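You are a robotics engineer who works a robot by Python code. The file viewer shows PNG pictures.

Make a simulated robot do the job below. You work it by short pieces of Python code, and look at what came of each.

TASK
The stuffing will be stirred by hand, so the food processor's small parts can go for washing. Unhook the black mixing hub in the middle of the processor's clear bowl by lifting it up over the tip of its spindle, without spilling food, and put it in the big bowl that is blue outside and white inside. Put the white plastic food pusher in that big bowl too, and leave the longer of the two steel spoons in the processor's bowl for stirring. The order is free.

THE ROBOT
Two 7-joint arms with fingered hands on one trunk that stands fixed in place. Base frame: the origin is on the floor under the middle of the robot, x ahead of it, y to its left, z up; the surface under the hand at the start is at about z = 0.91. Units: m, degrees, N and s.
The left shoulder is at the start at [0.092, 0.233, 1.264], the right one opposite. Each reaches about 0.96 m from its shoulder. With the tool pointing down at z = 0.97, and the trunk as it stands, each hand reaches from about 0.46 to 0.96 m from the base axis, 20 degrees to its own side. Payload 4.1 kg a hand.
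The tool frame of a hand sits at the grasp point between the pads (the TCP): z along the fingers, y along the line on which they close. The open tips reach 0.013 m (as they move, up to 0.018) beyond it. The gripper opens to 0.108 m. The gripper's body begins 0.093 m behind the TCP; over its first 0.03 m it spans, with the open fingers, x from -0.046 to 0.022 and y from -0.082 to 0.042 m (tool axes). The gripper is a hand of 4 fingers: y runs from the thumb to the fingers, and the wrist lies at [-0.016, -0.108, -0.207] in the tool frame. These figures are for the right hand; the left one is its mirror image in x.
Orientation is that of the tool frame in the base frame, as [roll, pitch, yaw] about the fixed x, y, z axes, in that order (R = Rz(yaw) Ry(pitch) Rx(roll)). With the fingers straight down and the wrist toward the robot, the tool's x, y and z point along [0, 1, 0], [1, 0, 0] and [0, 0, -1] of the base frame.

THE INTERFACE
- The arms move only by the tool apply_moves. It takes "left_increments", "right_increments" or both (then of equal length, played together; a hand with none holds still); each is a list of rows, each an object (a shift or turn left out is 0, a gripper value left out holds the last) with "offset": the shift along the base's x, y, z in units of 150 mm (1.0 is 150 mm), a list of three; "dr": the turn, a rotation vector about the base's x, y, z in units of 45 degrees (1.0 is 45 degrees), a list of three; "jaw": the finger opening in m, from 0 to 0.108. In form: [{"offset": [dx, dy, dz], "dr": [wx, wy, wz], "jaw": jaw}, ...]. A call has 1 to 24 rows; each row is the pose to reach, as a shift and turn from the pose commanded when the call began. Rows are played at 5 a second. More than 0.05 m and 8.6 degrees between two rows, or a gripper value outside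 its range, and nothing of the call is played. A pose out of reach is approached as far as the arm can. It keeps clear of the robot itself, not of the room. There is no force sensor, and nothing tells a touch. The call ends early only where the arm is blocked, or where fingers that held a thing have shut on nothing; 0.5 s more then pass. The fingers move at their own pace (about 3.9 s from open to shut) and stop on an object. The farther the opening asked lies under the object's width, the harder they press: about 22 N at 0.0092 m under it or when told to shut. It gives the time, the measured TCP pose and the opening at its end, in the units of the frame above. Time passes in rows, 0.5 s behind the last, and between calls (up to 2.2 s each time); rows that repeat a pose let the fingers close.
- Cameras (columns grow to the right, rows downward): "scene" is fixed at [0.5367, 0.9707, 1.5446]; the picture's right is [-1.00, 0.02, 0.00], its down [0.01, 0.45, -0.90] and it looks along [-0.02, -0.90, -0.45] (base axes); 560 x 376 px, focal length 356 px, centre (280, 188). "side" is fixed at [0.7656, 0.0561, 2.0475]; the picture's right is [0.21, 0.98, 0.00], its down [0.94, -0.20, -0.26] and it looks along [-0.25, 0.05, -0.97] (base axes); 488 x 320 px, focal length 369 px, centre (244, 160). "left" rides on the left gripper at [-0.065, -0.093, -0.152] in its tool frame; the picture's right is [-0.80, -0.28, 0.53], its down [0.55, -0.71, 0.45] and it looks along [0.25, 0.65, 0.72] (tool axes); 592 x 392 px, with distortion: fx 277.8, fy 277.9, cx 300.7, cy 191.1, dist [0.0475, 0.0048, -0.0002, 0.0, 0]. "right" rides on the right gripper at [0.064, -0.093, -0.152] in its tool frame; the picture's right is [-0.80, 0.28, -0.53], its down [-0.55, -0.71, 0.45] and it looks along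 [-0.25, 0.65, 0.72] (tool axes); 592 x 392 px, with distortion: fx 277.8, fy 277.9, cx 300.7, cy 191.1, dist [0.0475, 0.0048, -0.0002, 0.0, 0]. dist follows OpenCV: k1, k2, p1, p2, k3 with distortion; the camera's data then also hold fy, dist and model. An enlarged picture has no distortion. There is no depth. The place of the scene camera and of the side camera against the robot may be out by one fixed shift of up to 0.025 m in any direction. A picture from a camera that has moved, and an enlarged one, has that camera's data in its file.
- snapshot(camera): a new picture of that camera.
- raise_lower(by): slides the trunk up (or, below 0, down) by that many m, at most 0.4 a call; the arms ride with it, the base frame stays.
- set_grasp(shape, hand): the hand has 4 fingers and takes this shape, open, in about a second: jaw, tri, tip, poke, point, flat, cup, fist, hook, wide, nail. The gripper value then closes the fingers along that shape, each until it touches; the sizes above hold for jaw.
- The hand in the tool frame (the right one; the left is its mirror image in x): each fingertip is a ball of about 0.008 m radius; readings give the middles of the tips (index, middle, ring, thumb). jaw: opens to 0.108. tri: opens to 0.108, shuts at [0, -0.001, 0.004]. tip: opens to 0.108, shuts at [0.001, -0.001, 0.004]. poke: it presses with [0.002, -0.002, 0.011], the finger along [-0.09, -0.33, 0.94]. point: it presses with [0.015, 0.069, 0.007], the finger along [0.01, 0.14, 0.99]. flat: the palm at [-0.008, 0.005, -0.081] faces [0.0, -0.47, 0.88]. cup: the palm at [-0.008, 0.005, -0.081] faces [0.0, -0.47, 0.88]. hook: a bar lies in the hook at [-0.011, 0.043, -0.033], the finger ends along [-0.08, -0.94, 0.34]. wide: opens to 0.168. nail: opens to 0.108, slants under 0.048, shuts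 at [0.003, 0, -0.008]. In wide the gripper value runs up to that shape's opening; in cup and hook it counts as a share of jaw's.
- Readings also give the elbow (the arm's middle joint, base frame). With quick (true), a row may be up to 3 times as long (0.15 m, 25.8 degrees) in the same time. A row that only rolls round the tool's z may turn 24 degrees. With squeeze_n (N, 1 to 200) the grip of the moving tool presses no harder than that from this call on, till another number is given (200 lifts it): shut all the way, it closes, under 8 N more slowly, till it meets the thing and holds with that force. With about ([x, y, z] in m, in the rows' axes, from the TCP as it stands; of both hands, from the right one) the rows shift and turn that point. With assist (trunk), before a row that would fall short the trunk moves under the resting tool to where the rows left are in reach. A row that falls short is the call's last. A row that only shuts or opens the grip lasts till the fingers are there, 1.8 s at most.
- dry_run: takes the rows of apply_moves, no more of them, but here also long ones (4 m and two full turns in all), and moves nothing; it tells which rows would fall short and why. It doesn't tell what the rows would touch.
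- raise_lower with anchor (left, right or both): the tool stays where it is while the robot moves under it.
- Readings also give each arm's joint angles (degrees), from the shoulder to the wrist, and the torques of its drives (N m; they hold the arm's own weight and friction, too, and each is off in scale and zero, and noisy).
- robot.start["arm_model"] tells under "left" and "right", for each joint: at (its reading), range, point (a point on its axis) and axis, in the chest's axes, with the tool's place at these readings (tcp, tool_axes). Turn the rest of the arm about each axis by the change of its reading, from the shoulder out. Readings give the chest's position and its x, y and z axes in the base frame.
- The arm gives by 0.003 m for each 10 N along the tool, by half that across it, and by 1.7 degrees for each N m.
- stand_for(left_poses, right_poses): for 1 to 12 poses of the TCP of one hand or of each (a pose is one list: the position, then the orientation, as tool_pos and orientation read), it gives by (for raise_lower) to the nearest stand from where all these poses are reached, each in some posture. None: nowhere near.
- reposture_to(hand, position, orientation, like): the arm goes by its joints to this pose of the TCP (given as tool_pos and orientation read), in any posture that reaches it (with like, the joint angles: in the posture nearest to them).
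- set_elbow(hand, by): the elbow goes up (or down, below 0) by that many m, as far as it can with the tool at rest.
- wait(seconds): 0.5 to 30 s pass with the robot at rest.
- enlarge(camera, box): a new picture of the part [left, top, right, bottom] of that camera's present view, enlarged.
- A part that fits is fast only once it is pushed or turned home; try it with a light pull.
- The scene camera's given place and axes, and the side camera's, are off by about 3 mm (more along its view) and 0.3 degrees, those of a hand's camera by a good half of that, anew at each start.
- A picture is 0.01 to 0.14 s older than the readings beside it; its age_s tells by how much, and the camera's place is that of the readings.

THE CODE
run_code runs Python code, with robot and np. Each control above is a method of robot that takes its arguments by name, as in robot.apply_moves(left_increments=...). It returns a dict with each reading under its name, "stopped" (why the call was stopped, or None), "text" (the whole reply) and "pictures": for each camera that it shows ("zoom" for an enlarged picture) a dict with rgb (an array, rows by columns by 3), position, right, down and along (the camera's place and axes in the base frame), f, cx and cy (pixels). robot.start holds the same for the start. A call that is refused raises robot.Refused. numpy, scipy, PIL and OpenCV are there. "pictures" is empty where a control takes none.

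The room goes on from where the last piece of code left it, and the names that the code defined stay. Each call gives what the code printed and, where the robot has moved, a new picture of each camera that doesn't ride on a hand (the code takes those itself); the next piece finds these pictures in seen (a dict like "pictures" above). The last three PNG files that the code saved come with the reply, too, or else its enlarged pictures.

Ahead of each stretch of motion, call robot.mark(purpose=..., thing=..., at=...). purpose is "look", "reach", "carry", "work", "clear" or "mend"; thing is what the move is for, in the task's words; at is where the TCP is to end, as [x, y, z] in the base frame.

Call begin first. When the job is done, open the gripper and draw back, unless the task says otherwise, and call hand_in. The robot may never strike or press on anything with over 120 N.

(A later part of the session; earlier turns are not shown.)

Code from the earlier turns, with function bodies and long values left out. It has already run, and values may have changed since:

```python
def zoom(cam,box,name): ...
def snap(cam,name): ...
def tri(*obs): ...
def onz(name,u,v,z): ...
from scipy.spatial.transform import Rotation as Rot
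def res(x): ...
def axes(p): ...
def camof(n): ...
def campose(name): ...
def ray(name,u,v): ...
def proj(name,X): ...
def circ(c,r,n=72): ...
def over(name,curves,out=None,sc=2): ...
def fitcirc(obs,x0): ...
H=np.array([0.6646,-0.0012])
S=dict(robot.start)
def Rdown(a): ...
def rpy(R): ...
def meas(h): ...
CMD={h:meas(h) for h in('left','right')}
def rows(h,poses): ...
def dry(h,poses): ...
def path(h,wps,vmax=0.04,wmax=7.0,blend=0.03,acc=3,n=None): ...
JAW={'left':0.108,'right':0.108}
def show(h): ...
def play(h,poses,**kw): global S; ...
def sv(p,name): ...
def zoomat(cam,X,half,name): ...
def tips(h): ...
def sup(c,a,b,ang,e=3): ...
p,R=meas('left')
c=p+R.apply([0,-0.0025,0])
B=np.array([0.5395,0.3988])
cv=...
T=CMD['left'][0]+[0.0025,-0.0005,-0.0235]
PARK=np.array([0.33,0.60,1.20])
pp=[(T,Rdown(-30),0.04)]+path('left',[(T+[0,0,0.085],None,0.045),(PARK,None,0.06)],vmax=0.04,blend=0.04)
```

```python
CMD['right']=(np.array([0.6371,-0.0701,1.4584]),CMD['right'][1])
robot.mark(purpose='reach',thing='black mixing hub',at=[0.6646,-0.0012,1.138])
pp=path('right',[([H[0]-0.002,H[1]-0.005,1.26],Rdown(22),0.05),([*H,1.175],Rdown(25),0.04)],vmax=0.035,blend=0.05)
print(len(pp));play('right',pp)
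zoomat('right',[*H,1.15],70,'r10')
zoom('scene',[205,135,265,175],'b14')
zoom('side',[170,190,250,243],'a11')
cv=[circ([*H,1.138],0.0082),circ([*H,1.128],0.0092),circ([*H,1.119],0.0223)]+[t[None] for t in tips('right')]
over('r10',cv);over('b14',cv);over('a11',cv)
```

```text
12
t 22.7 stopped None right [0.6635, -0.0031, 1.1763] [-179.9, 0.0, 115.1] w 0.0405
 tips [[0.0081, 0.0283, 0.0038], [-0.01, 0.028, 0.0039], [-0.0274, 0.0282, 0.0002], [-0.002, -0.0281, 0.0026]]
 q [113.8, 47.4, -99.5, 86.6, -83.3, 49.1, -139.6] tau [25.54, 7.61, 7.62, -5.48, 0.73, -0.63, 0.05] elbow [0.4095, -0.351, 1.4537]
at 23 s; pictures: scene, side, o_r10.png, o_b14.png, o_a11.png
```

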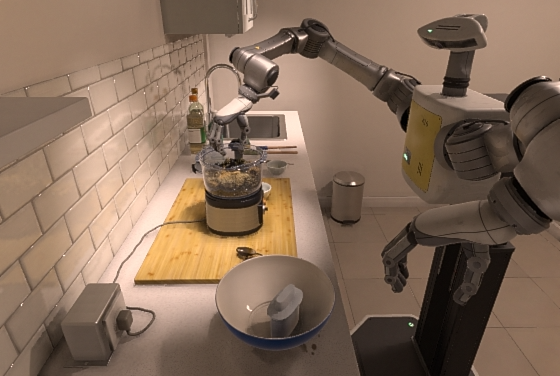

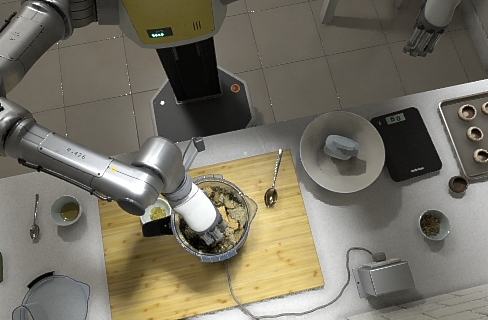

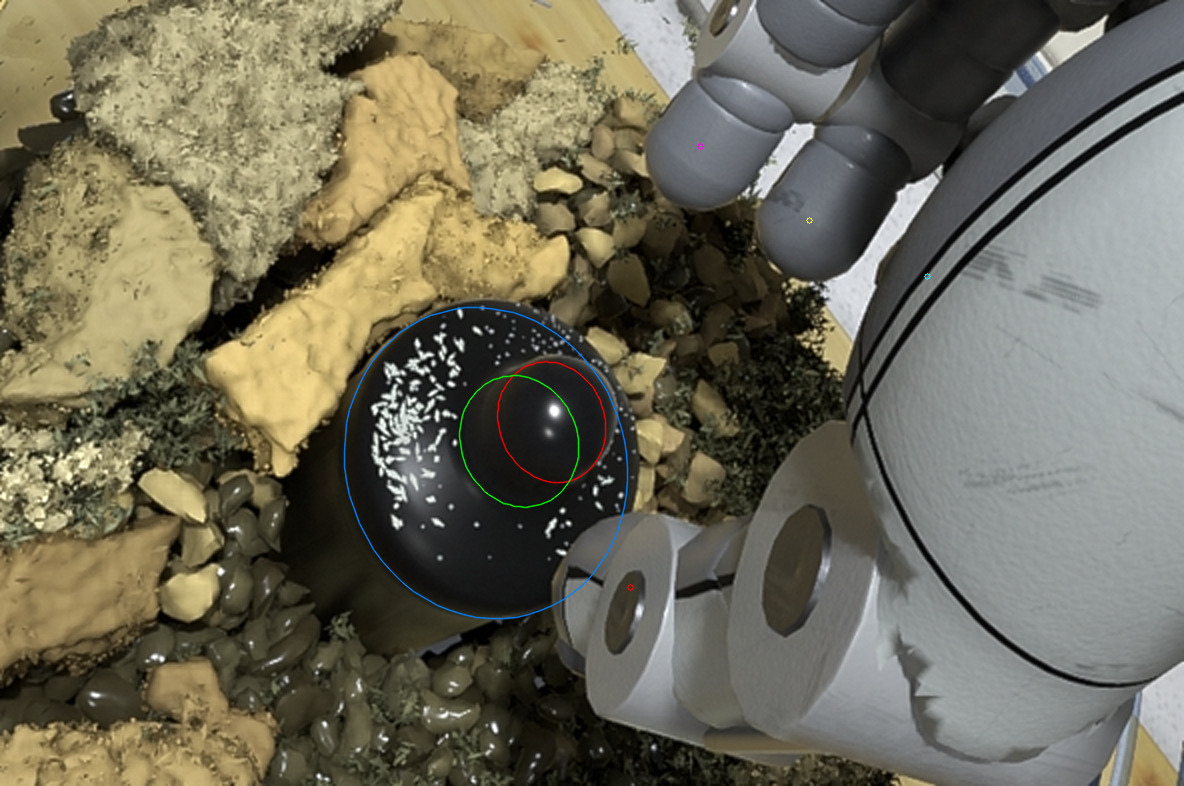

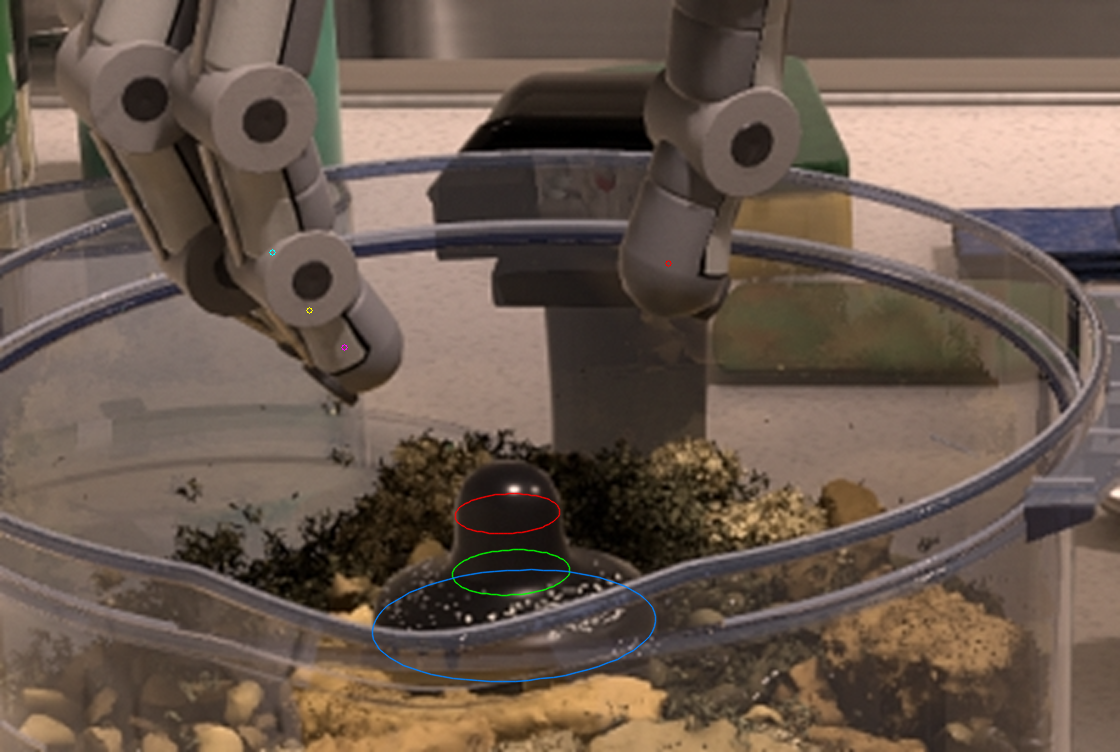

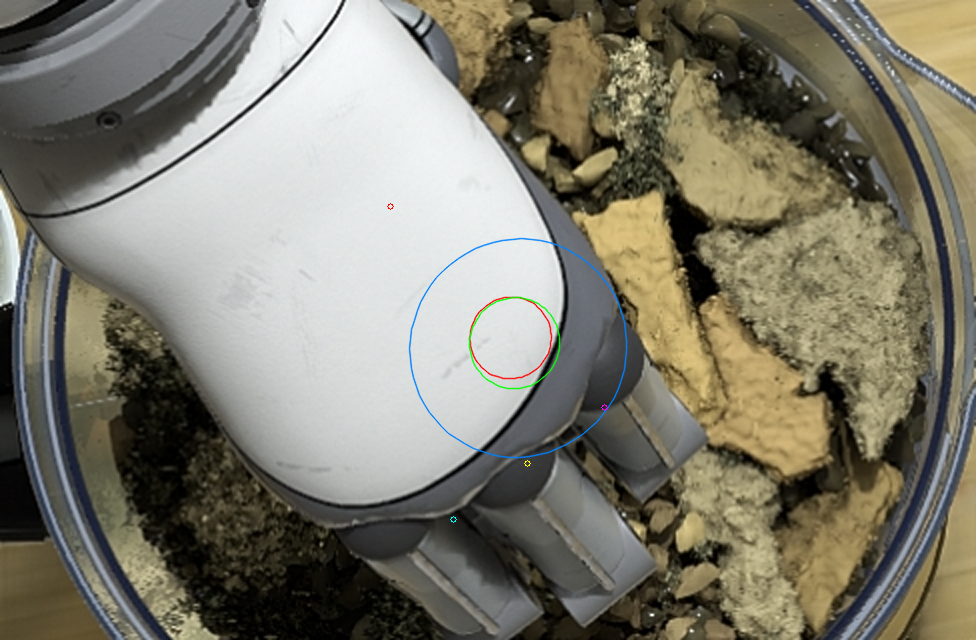

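```python
G=np.array([0.6658,0.0002,1.138])
robot.mark(purpose='reach',thing='black mixing hub',at=[0.6648,-0.0012,1.139])
pp=path('right',[(G,Rdown(25),0.03)],vmax=0.016,acc=(1,2))
pp+=[(G,Rdown(25),0.0)]
play('right',pp,squeeze_n=18)
zoomat('right',[*H,1.13],80,'r11')
zoom('scene',[205,135,265,175],'b15')
cv=[circ([*H,1.138],0.0082),circ([*H,1.128],0.0092),circ([*H,1.119],0.0223)]+[t[None] for t in tips('right')]
over('r11',cv);over('b15',cv)
```

```text
t 25.8 stopped None right [0.6646, -0.0005, 1.1388] [-179.9, 0.0, 115.1] w 0.0072
 tips [[0.009, 0.0099, 0.0045], [-0.0099, 0.0094, 0.0037], [-0.0269, 0.0042, -0.0004], [0.0008, -0.0152, 0.0025]]
 q [111.5, 46.0, -100.7, 87.5, -87.2, 46.4, -136.3] tau [25.85, 7.68, 7.74, -5.65, 0.76, -0.47, 0.08] elbow [0.4191, -0.3419, 1.4368]
at 26 s; pictures: scene, side, b15.png, o_r11.png, o_b15.png
```

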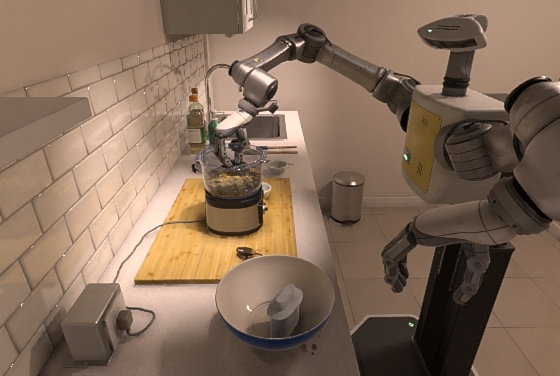

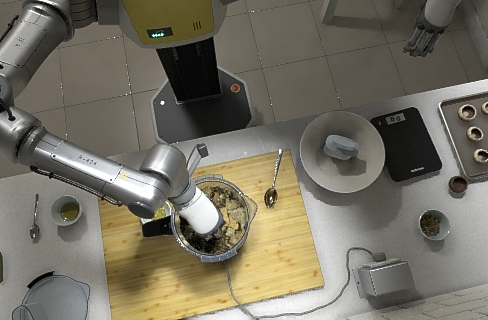

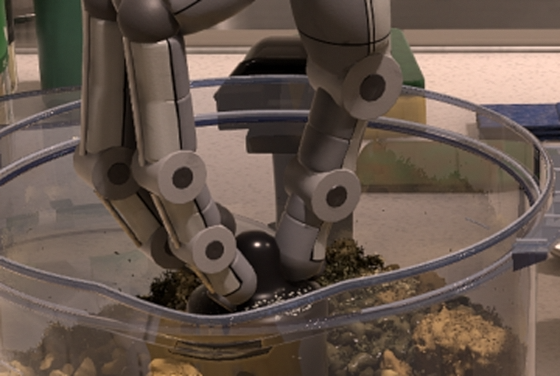

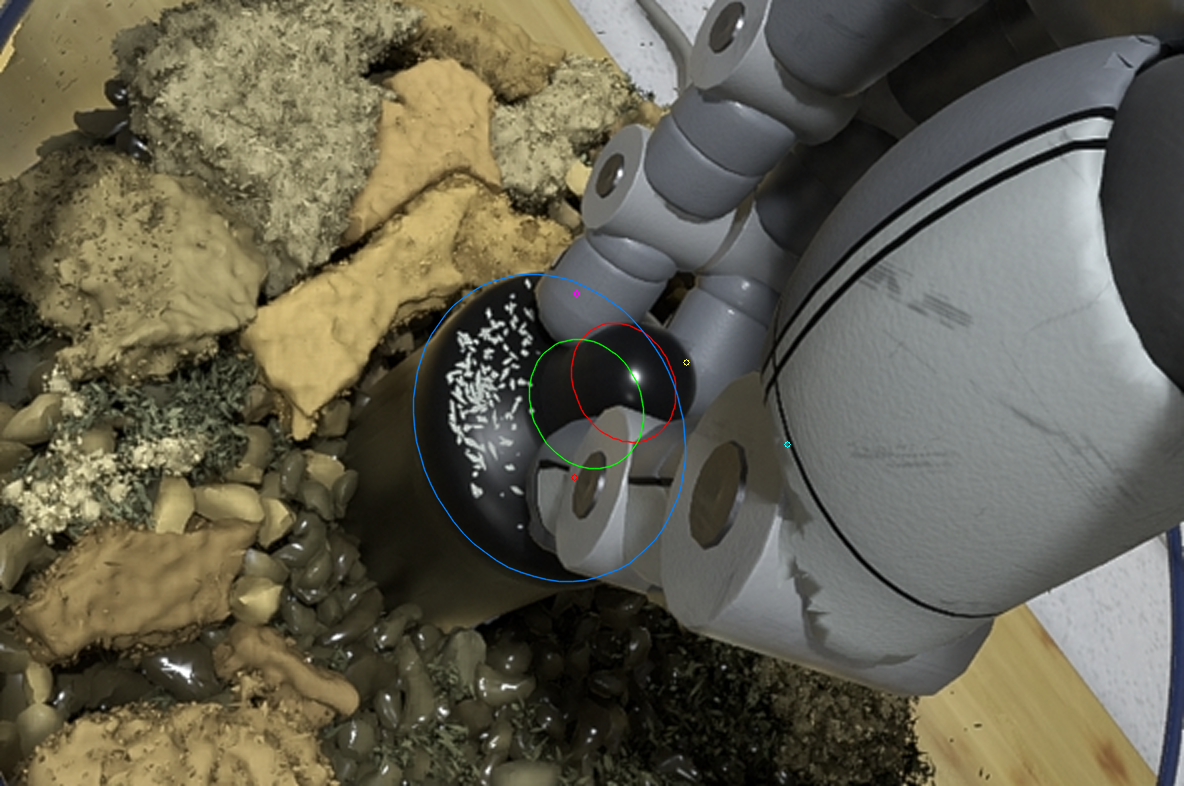

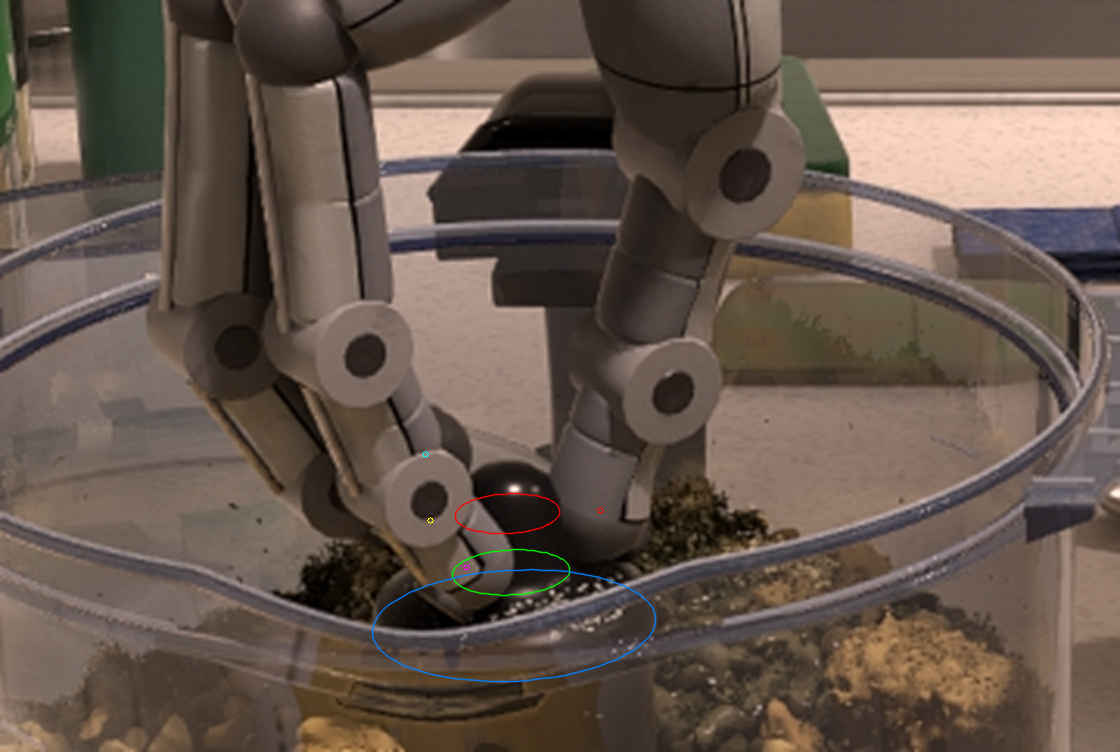

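```python
zoom('scene',[190,135,280,215],'b16')
zoom('side',[160,165,270,275],'a12')
snap('right','r12')
```

```text
at 26 s; pictures: b16.png, a12.png, r12.png
```

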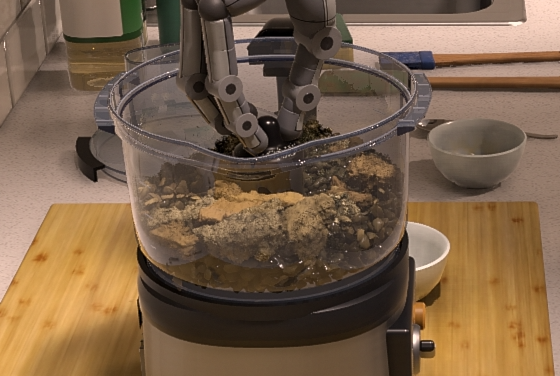

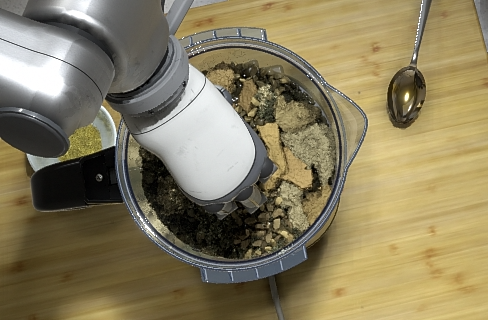

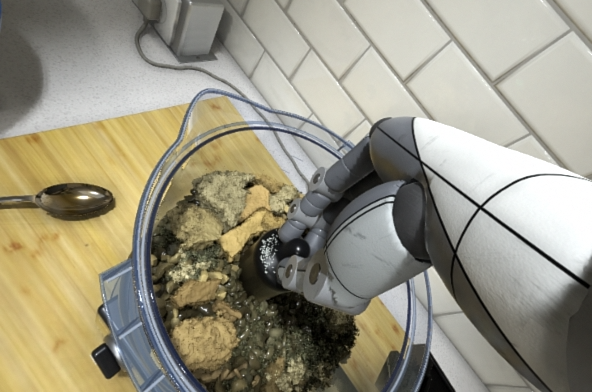

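```python
zoom('right',[0,160,125,243],'r13')
robot.mark(purpose='work',thing='black mixing hub',at=[0.6646,-0.0005,1.19])
pp=path('right',[(G+[0,0,0.05],Rdown(25),0.0)],vmax=0.007,acc=(2,1))
print(len(pp));play('right',pp)
zoomat('right',[*H,1.14],110,'r14')
zoom('scene',[190,125,280,205],'b17')
zoom('side',[160,165,270,275],'a13')
```

```text
9
t 28.8 stopped None right [0.6645, -0.0018, 1.1881] [180.0, 0.0, 115.1] w 0.0059
 tips [[0.009, 0.0103, 0.0048], [-0.0099, 0.0094, 0.0037], [-0.0269, 0.0042, -0.0004], [-0.0003, -0.014, 0.0032]]
 q [114.6, 47.4, -99.1, 85.5, -81.7, 50.0, -141.1] tau [24.82, 6.81, 8.07, -5.86, 0.88, -0.56, 0.01] elbow [0.4066, -0.3461, 1.4551]
at 29 s; pictures: scene, side, r14.png, b17.png, a13.png
```

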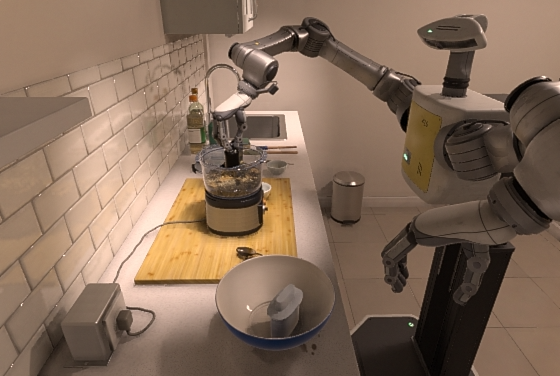

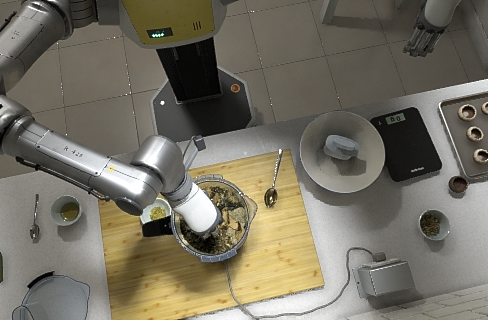

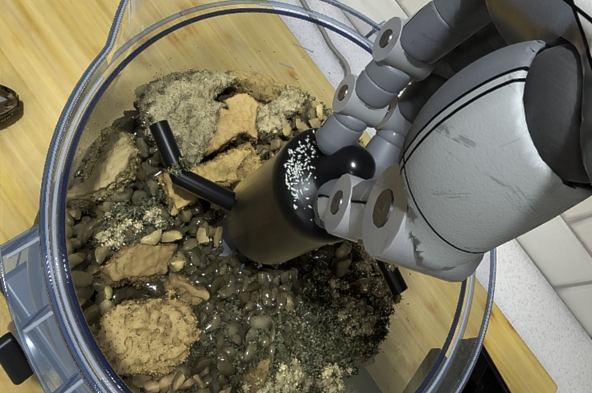

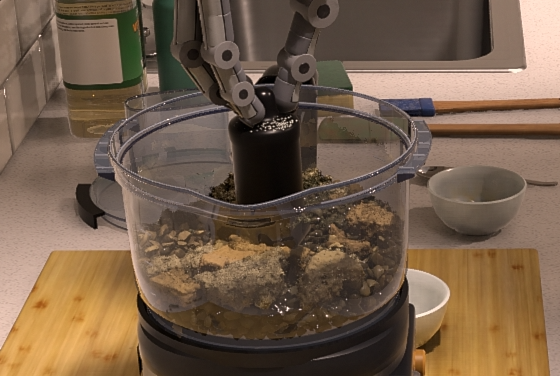

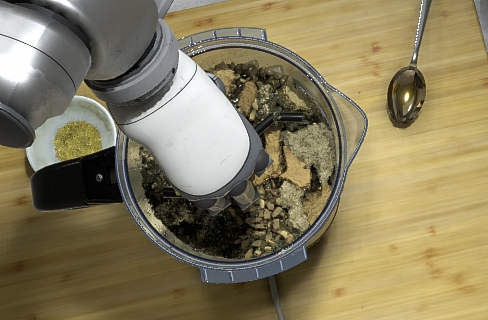

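```python
robot.mark(purpose='work',thing='black mixing hub',at=[0.6646,-0.001,1.283])
pp=path('right',[(G+[0,0,0.145],Rdown(25),0.0)],vmax=0.013,acc=(2,2))
print(len(pp));play('right',pp)
zoomat('right',[*H,1.21],120,'r15')
zoom('scene',[180,100,285,190],'b18')
zoom('side',[150,160,270,280],'a14')
```

```text
10
t 31.8 stopped None right [0.6664, 0.0001, 1.2827] [-180.0, 0.0, 114.9] w 0.0055
 tips [[0.0091, 0.0094, 0.0048], [-0.0103, 0.009, 0.0053], [-0.0269, 0.0042, -0.0004], [-0.0003, -0.0154, 0.0026]]
 q [119.5, 48.1, -95.2, 78.4, -73.8, 58.5, -149.2] tau [25.21, 6.66, 7.42, -6.04, 0.85, -0.74, 0.08] elbow [0.3892, -0.3447, 1.487]
at 32 s; pictures: scene, side, r15.png, b18.png, a14.png
```

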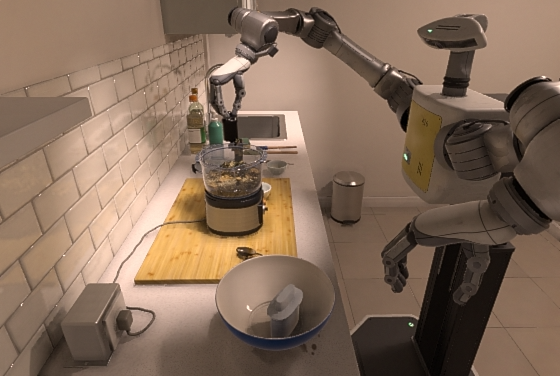

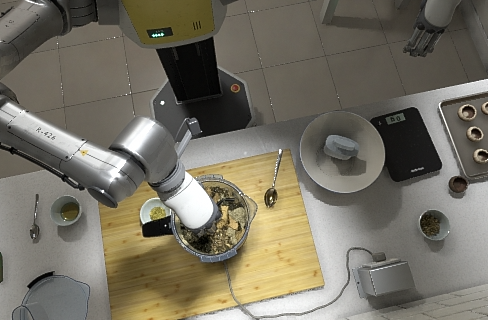

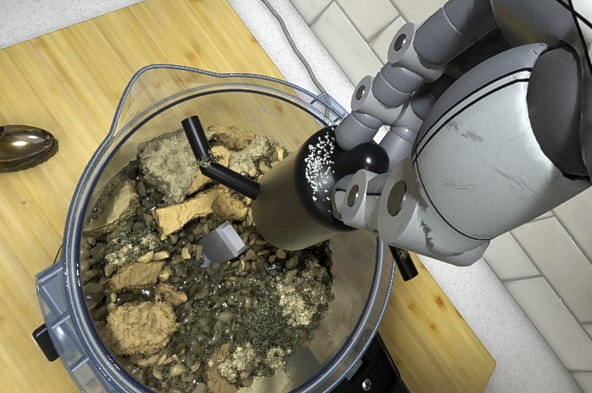

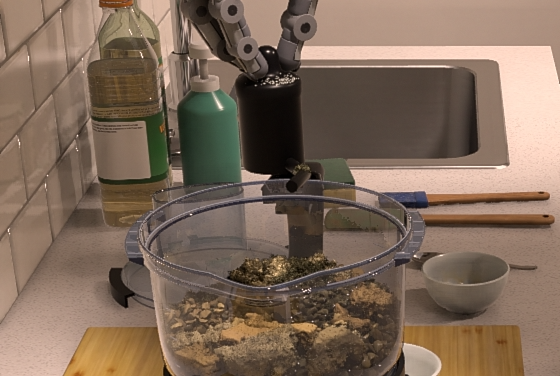

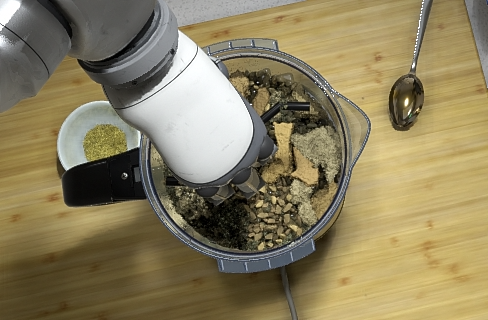

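```python
print('arm tip',tri(('r15',190,119),('b18',292,186),('a14',311,106)))
print('arm elbow',tri(('r15',207,166),('a14',280,106)))
print('other tip',tri(('r15',410,277),('a14',166,181)))
E=tri(('r15',207,166),('a14',280,106))[0]
zoomat('right',E,38,'r16')
zoom('scene',[210,108,262,148],'b19')
zoom('side',[175,190,250,240],'a15')
```

```text
arm tip (array([0.6452, 0.062 , 1.2156]), [0.0008, 0.0001, 0.0008])
arm elbow (array([0.6392, 0.0376, 1.2155]), [0.0005, 0.0005])
other tip (array([ 0.6822, -0.0652,  1.2298]), [0.0003, 0.0003])
at 32 s; pictures: r16.png, b19.png, a15.png
```

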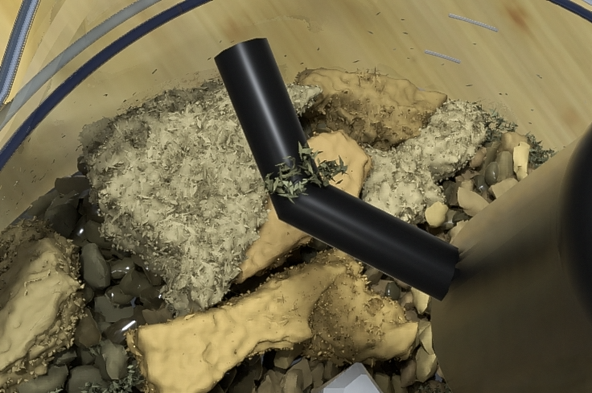

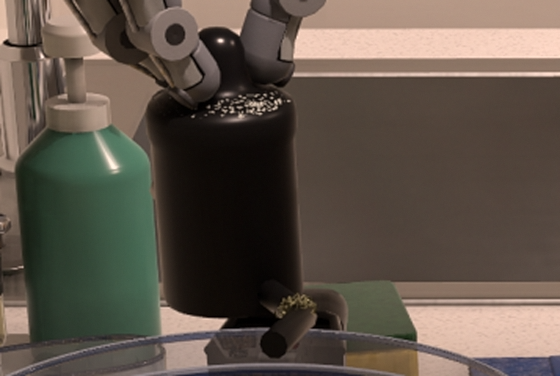

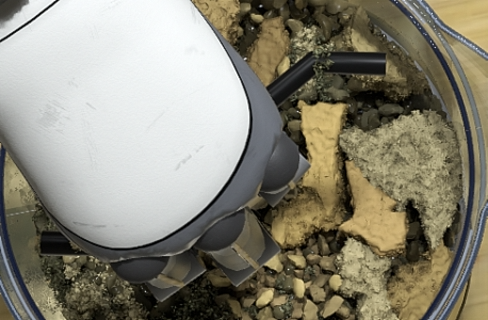

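```python
print(S['text'][-420:])
for a in (-25,-15,-5,5):
    print(a);dry('right',[([0.62,0.2,1.27],Rdown((25+a)/2)),([0.567,0.378,1.14],Rdown(a)),([0.567,0.378,1.0],Rdown(a))])
zoom('side',[278,107,408,197],'a16')
zoom('left',[275,65,435,200],'l13')
p,R=meas('right')
hc=p+R.apply([0,-0.002,0])
cv=[circ(hc+[0,0,-0.001],0.0082),circ(hc+[0,0,-0.021],0.0225),circ(hc+[0,0,-0.078],0.0215)]
over('b19',cv)
```

```text
-0.0154, 0.0026]]
right_joint angles: [119.5, 48.1, -95.2, 78.4, -73.8, 58.5, -149.2]
right_joint torques: [25.21, 6.66, 7.42, -6.04, 0.85, -0.74, 0.08]
right_elbow: [0.3892, -0.3447, 1.487]
right joints allow a turn about the tool's z of: [120.0, -10.0]
trunk travel left (down, up): [-0.752, 0.188]
chest position: [0.0033, 0.0029, 1.2445]
chest axes: [[1.0, 0.0, -0.0028], [0.0, 1.0, -0.0018], [0.0028, 0.0018, 1.0]]
-25
right hand would fall short: row 2, 3 (row 2: the arm would meet the robot's body; short by 0.135 m and 15.0 degrees; no clear posture reaches the last pose from here; with assist the robot looks for a place from which the rows are in reach)
right fingertips at the last pose, as now bent (base frame): [[0.578, 0.381, 0.996], [0.57, 0.364, 0.996], [0.558, 0.351, 1.001], [0.552, 0.383, 0.998]]
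-15
right hand would fall short: row 2, 3 (row 2: the arm would meet the robot's body; short by 0.122 m and 11.0 degrees; no clear posture reaches the last pose from here; it does with the tool turned by [26.0, 15.0, 0.0] degrees about the base axes; with assist the robot looks for a place from which the rows are in reach)
right fingertips at the last pose, as now bent (base frame): [[0.577, 0.383, 0.996], [0.572, 0.365, 0.996], [0.562, 0.35, 1.001], [0.551, 0.381, 0.998]]
-5
right hand would fall short: row 2, 3 (row 2: the arm would meet the robot's body; short by 0.102 m and 7.0 degrees; no clear posture reaches the last pose from here; it does with the tool turned by [23.0, 19.0, 0.0] degrees about the base axes; with assist the robot looks for a place from which the rows are in reach)
right fingertips at the last pose, as now bent (base frame): [[0.575, 0.385, 0.996], [0.574, 0.366, 0.996], [0.567, 0.349, 1.001], [0.551, 0.378, 0.998]]
5
right hand would fall short: row 2, 3 (row 2: the arm would meet the robot's body; short by 0.079 m and 4.0 degrees; no clear posture reaches the last pose from here; it does with the tool turned by [15.0, 1.0, 0.0] degrees about the base axes; with assist the robot looks for a place from which the rows are in reach)
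right fingertips at the last pose, as now bent (base frame): [[0.574, 0.386, 0.996], [0.575, 0.368, 0.996], [0.572, 0.35, 1.001], [0.551, 0.375, 0.998]]
at 32 s; pictures: scene, side, a16.png, l13.png, o_b19.png
```

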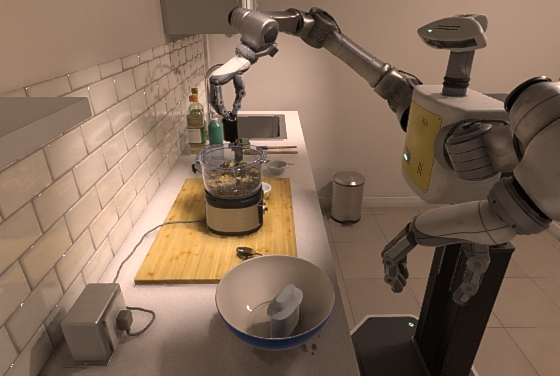

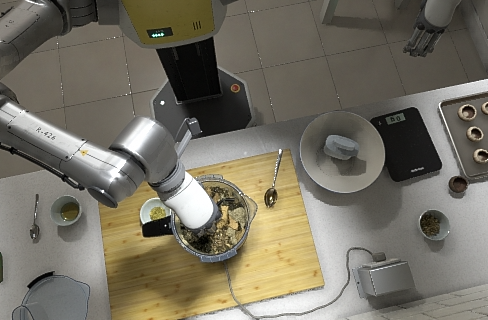

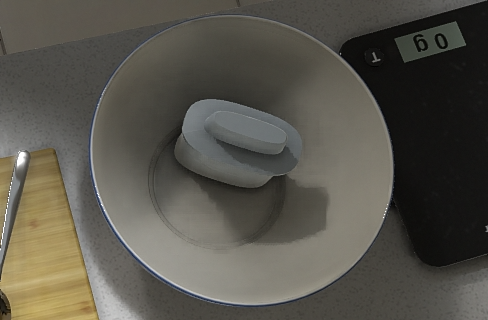

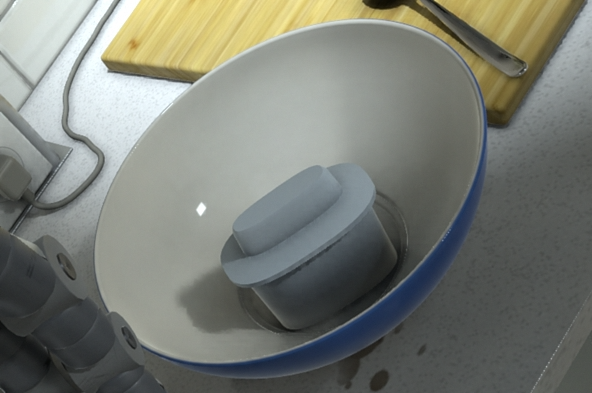

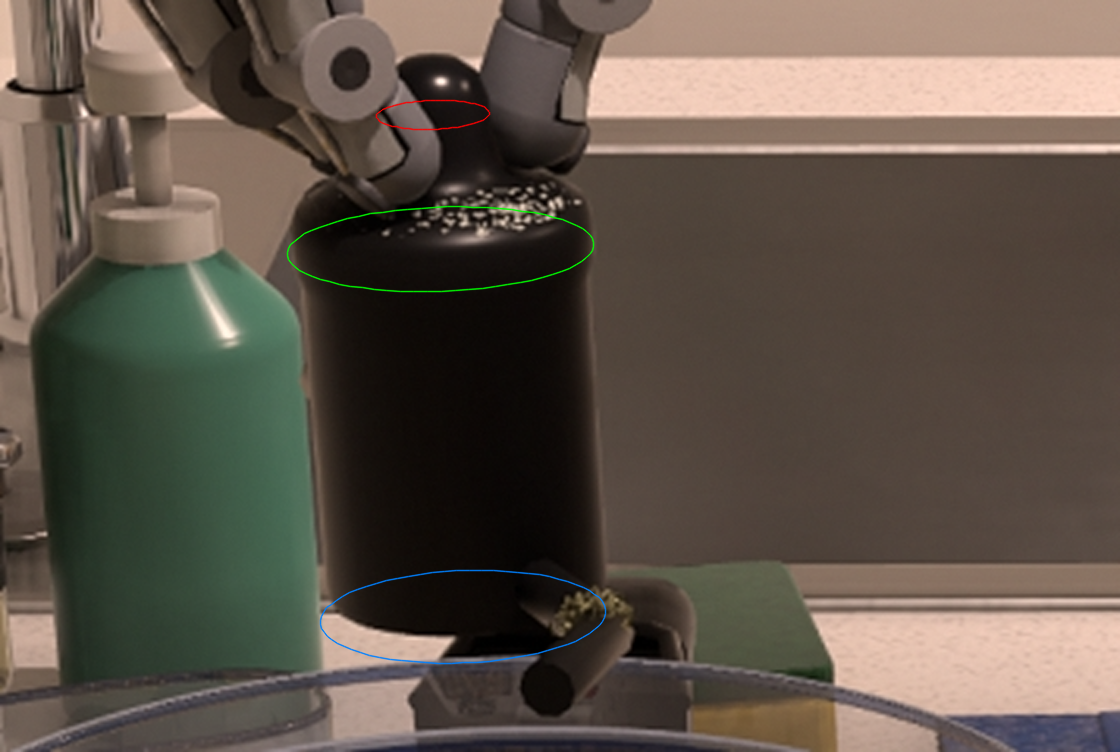

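```python
def dry(h,poses):
    r=robot.dry_run(**{h+'_increments':rows(h,poses)});print(r['text'].split('\n')[0]);return r
for a in (20,30,40,110,120,130,140,150):
    print(a,end=' ');dry('right',[([0.62,0.2,1.27],Rdown((25+a)/2)),([0.567,0.378,1.14],Rdown(a)),([0.567,0.378,0.995],Rdown(a))])
for a in (-25,-10,0,10,130,140,150):
    r=robot.stand_for(right_poses=[[0.567,0.378,z,*rpy(Rdown(a))] for z in (0.995,1.1)]);print(a,r['text'][:150])
print('pusher ridge',tri(('a16',214,117),('l13',326,168),('b13',343,124)),tri(('a16',286,147),('l13',236,228),('b13',291,184)))
```

```text
20 right hand would fall short: row 2, 3 (row 2: the arm would meet the robot's body; short by 0.057 m and 0.0 degrees; no clear posture reaches the last pose from here; it does with the tool turned by [14.0, 5.0, 0.0] degrees about the base axes; with assist the robot looks for a place from which the rows are in reach)
30 right hand would fall short: row 2, 3 (row 2: the arm would meet the robot's body; short by 0.035 m and 0.0 degrees; no clear posture reaches the last pose from here; it does with the tool turned by [14.0, -4.0, 0.0] degrees about the base axes; with assist the robot looks for a place from which the rows are in reach)
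40 right hand would fall short: row 2, 3 (row 2: the arm would meet the robot's body; short by 0.012 m and 0.0 degrees; another posture of the arm reaches the last pose; with assist the robot looks for a place from which the rows are in reach)
110 right hand would fall short: row 1, 2, 3 (row 1: joint 7 at its end (1 is at the shoulder); short by 0.068 m and 13.0 degrees; no clear posture reaches the last pose from here; it does with the tool turned by [27.0, -13.0, 0.0] degrees about the base axes; with assist the robot looks for a place from which the rows are in reach)
120 right hand would fall short: row 1, 2, 3 (row 1: joint 7 at its end (1 is at the shoulder); short by 0.082 m and 20.0 degrees; no clear posture reaches the last pose from here; it does with the tool turned by [15.0, -26.0, 0.0] degrees about the base axes; with assist the robot looks for a place from which the rows are in reach)
130 right hand would fall short: row 1, 2, 3 (row 1: joint 7 at its end (1 is at the shoulder); short by 0.101 m and 25.0 degrees; no clear posture reaches the last pose from here; it does with the tool turned by [19.0, -23.0, 0.0] degrees about the base axes; with assist the robot looks for a place from which the rows are in reach)
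140 right hand would fall short: row 1, 2, 3 (row 1: joint 7 at its end (1 is at the shoulder); short by 0.112 m and 32.0 degrees; no clear posture reaches the last pose from here; with assist the robot looks for a place from which the rows are in reach)
150 right hand would fall short: row 1, 2, 3 (row 1: joint 7 at its end (1 is at the shoulder); short by 0.121 m and 36.0 degrees; no clear posture reaches the last pose from here; with assist the robot looks for a place from which the rows are in reach)
-25 by: None
-10 by: None
0 by: None
10 by: None
130 by: None
140 by: None
150 by: None
pusher ridge (array([0.503 , 0.3847, 1.0139]), [0.0007, 0.0013, 0.0013]) (array([0.537 , 0.4349, 1.0135]), [0.0038, 0.0022, 0.0038])
at 32 s; pictures: scene, side
```

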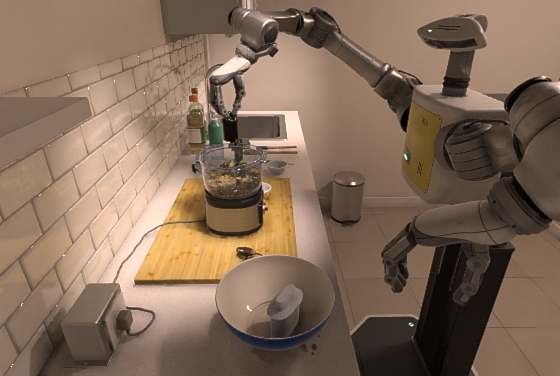

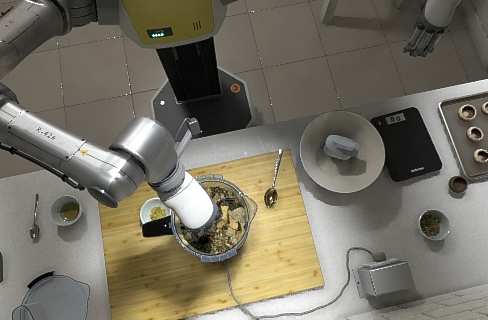

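```python
import time
PC=np.array([0.5185,0.4100]);PA=60
cv=[sup([*PC,1.0155],0.030,0.008,PA),sup([*PC,0.9915],0.049,0.0275,PA),sup([*PC,0.9185],0.04,0.02,PA),circ([*B,0.9185],0.055)]
over('a16',cv);over('b13',cv);over('l13',cv)
p,R=meas('right');p=p+[-0.001,0,0]
tl=lambda X:R.inv().apply(np.array(X)-p)
hc=np.array([0,-0.002,0])
a_tip=tl([0.6452,0.062,1.2156]);a_el=tl([0.6392,0.0376,1.2155]);b_tip=tl([0.6822,-0.0652,1.2298])
a0=np.r_[hc[:2],a_el[2]];b0=np.r_[hc[:2],b_tip[2]];b_el=np.r_[2*hc[:2]-a_el[:2],b_tip[2]]
print(a_tip,a_el,b_tip)
seg=lambda a,b,n=6:np.linspace(a,b,n)
arms=np.r_[seg(a0,a_el),seg(a_el,a_tip),seg(b0,b_el),seg(b_el,b_tip)]
body=np.concatenate([circ(hc+[0,0,z],r,24) for z,r in[(0.074,0.0205),(0.055,0.021),(0.035,0.0215),(0.02,0.0225),(0.014,0.017)]])
fing=np.array([[0.009,0.01,0.004],[-0.01,0.01,0.004],[-0.027,0.004,0],[0,-0.015,0.003],[0.009,0.023,0.004],[-0.01,0.023,0.004],[-0.027,0.023,0],[0,-0.024,0.003],[0.011,0.032,-0.015],[0,-0.034,-0.02],[0.012,0.042,-0.04],[0,-0.048,-0.05]])
def wallz(r): return np.where(r<0.055,0.9185,np.where(r<0.06,0.9185+(r-0.055)*1.1,1.0315-np.sqrt(np.maximum(0.123**2-np.minimum(r,0.121)**2,0))))
def pdist(X):
    q=Rot.from_euler('z',-PA,degrees=True).apply(X-np.r_[PC,0]);d=[]
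    for a,b,rc,z0,z1 in[(0.041,0.021,0.016,0.918,0.99),(0.049,0.028,0.022,0.987,0.994),(0.034,0.011,0.01,0.99,1.016)]:
        e=np.abs(q[:,:2])-[a-rc,b-rc];dx=np.linalg.norm(np.maximum(e,0),axis=1)+np.minimum(e.max(1),0)-rc
        dz=np.maximum(z0-q[:,2],q[:,2]-z1);d.append(np.hypot(np.maximum(dx,0),np.maximum(dz,0))+np.minimum(np.maximum(dx,dz),0))
    return np.min(d,0)
ALL=np.r_[arms,body,fing];RAD=np.r_[np.full(len(arms),0.004),np.zeros(len(body)),np.full(len(fing),0.009)]
def Rt(a,tilt,psi):
    ax=np.array([-np.sin(np.radians(psi)),np.cos(np.radians(psi)),0]);return Rot.from_rotvec(ax*np.radians(tilt))*Rdown(a)
def best(Rm,cl=0.003):
    Q=Rm.apply(ALL);base=Rm.apply(hc+[0,0,0.074]);bb=None
    for x in np.arange(0.53,0.63,0.003):
        for y in np.arange(0.31,0.44,0.003):
            X=Q+[x-base[0],y-base[1],0];g=wallz(np.linalg.norm(X[:,:2]-B,axis=1))+RAD-X[:,2];z=g.max()
            if bb and z>=bb[0][2]:continue
            if (pdist(X+[0,0,z])-RAD).min()<cl:continue
            bb=(np.array([x-base[0],y-base[1],z]),np.round([z-g[:12].max(),z-g[12:24].max(),z-g[24:-12].max(),z-g[-12:].max()],3))
    return bb[0],bb[1],round(bb[0][2]+Rm.apply(hc+[0,0,0.043])[2]-0.9495,4)
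t0=time.time()
for a,tilt,psi in[(-20,0,-90),(5,15,-90),(-5,15,-90),(-5,20,-80),(-10,22,-80),(-15,25,-80),(0,18,-70),(10,12,-80),(15,12,-70),(20,10,-60)]:
    Rm=Rt(a,tilt,psi);T,g,hh=best(Rm);print((a,tilt,psi),T.round(3),g,hh,end=' ')
    r=robot.dry_run(right_increments=rows('right',[([0.62,0.2,1.25],Rm),(T+[0,0,0.12],Rm),(T,Rm)]));print(r['text'].split('\n')[0][28:190])
print(time.time()-t0)
```

```text
[0.06465095 0.00773983 0.0671    ] [ 0.04504529 -0.00797571  0.0672    ] [-0.06630338 -0.0122553   0.0529    ]
(-20, 0, -90) [0.571 0.372 1.   ] [0.    0.001 0.003 0.058] 0.0079  row 2, 3 (row 2: the arm would meet the robot's body; short by 0.154 m and 0.0 degrees; no clear posture reaches the last pose from here; it does with the tool t
(5, 15, -90) [0.58  0.396 0.999] [0.001 0.    0.003 0.052] 0.0077  row 2, 3 (row 2: the arm would meet the robot's body; short by 0.035 m and 0.0 degrees; no clear posture reaches the last pose from here; it does with the tool t
(-5, 15, -90) [0.58  0.39  0.998] [0.    0.001 0.003 0.05 ] 0.0071  row 2, 3 (row 2: the arm would meet the robot's body; short by 0.048 m and 0.0 degrees; no clear posture reaches the last pose from here; it does with the tool t
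(-5, 20, -80) [0.581 0.39  0.995] [0.    0.001 0.    0.043] 0.0051  row 2, 3 (row 2: the arm would meet the robot's body; short by 0.036 m and 0.0 degrees; no clear posture reaches the last pose from here; it does with the tool t
(-10, 22, -80) [0.579 0.384 0.995] [0.005 0.001 0.    0.042] 0.0054  row 2, 3 (row 2: the arm would meet the robot's body; short by 0.024 m and 0.0 degrees; no clear posture reaches the last pose from here; it does with the tool t
(-15, 25, -80) [0.576 0.378 0.994] [0.01  0.    0.    0.039] 0.0058  row 2, 3 (row 2: the arm would meet the robot's body; short by 0.012 m and 0.0 degrees; another posture of the arm reaches the last pose; with assist the robot l
(0, 18, -70) [0.582 0.394 0.995] [0.    0.001 0.    0.045] 0.0052  row 2, 3 (row 2: the arm would meet the robot's body; short by 0.036 m and 0.0 degrees; no clear posture reaches the last pose from here; it does with the tool t
(10, 12, -80) [0.58  0.397 0.999] [0.001 0.    0.003 0.053] 0.007  row 2, 3 (row 2: the arm would meet the robot's body; short by 0.037 m and 0.0 degrees; no clear posture reaches the last pose from here; it does with the tool t
(15, 12, -70) [0.582 0.401 0.999] [0.001 0.    0.003 0.051] 0.0074  row 2, 3 (row 2: the arm would meet the robot's body; short by 0.037 m and 0.0 degrees; no clear posture reaches the last pose from here; it does with the tool t
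(20, 10, -60) [0.58  0.405 0.998] [0.    0.001 0.003 0.052] 0.0065  row 2, 3 (row 2: the arm would meet the robot's body; short by 0.05 m and 0.0 degrees; no clear posture reaches the last pose from here; it does with the tool tu
2.781911611557007
at 32 s; pictures: scene, side, o_a16.png, o_b13.png, o_l13.png
```

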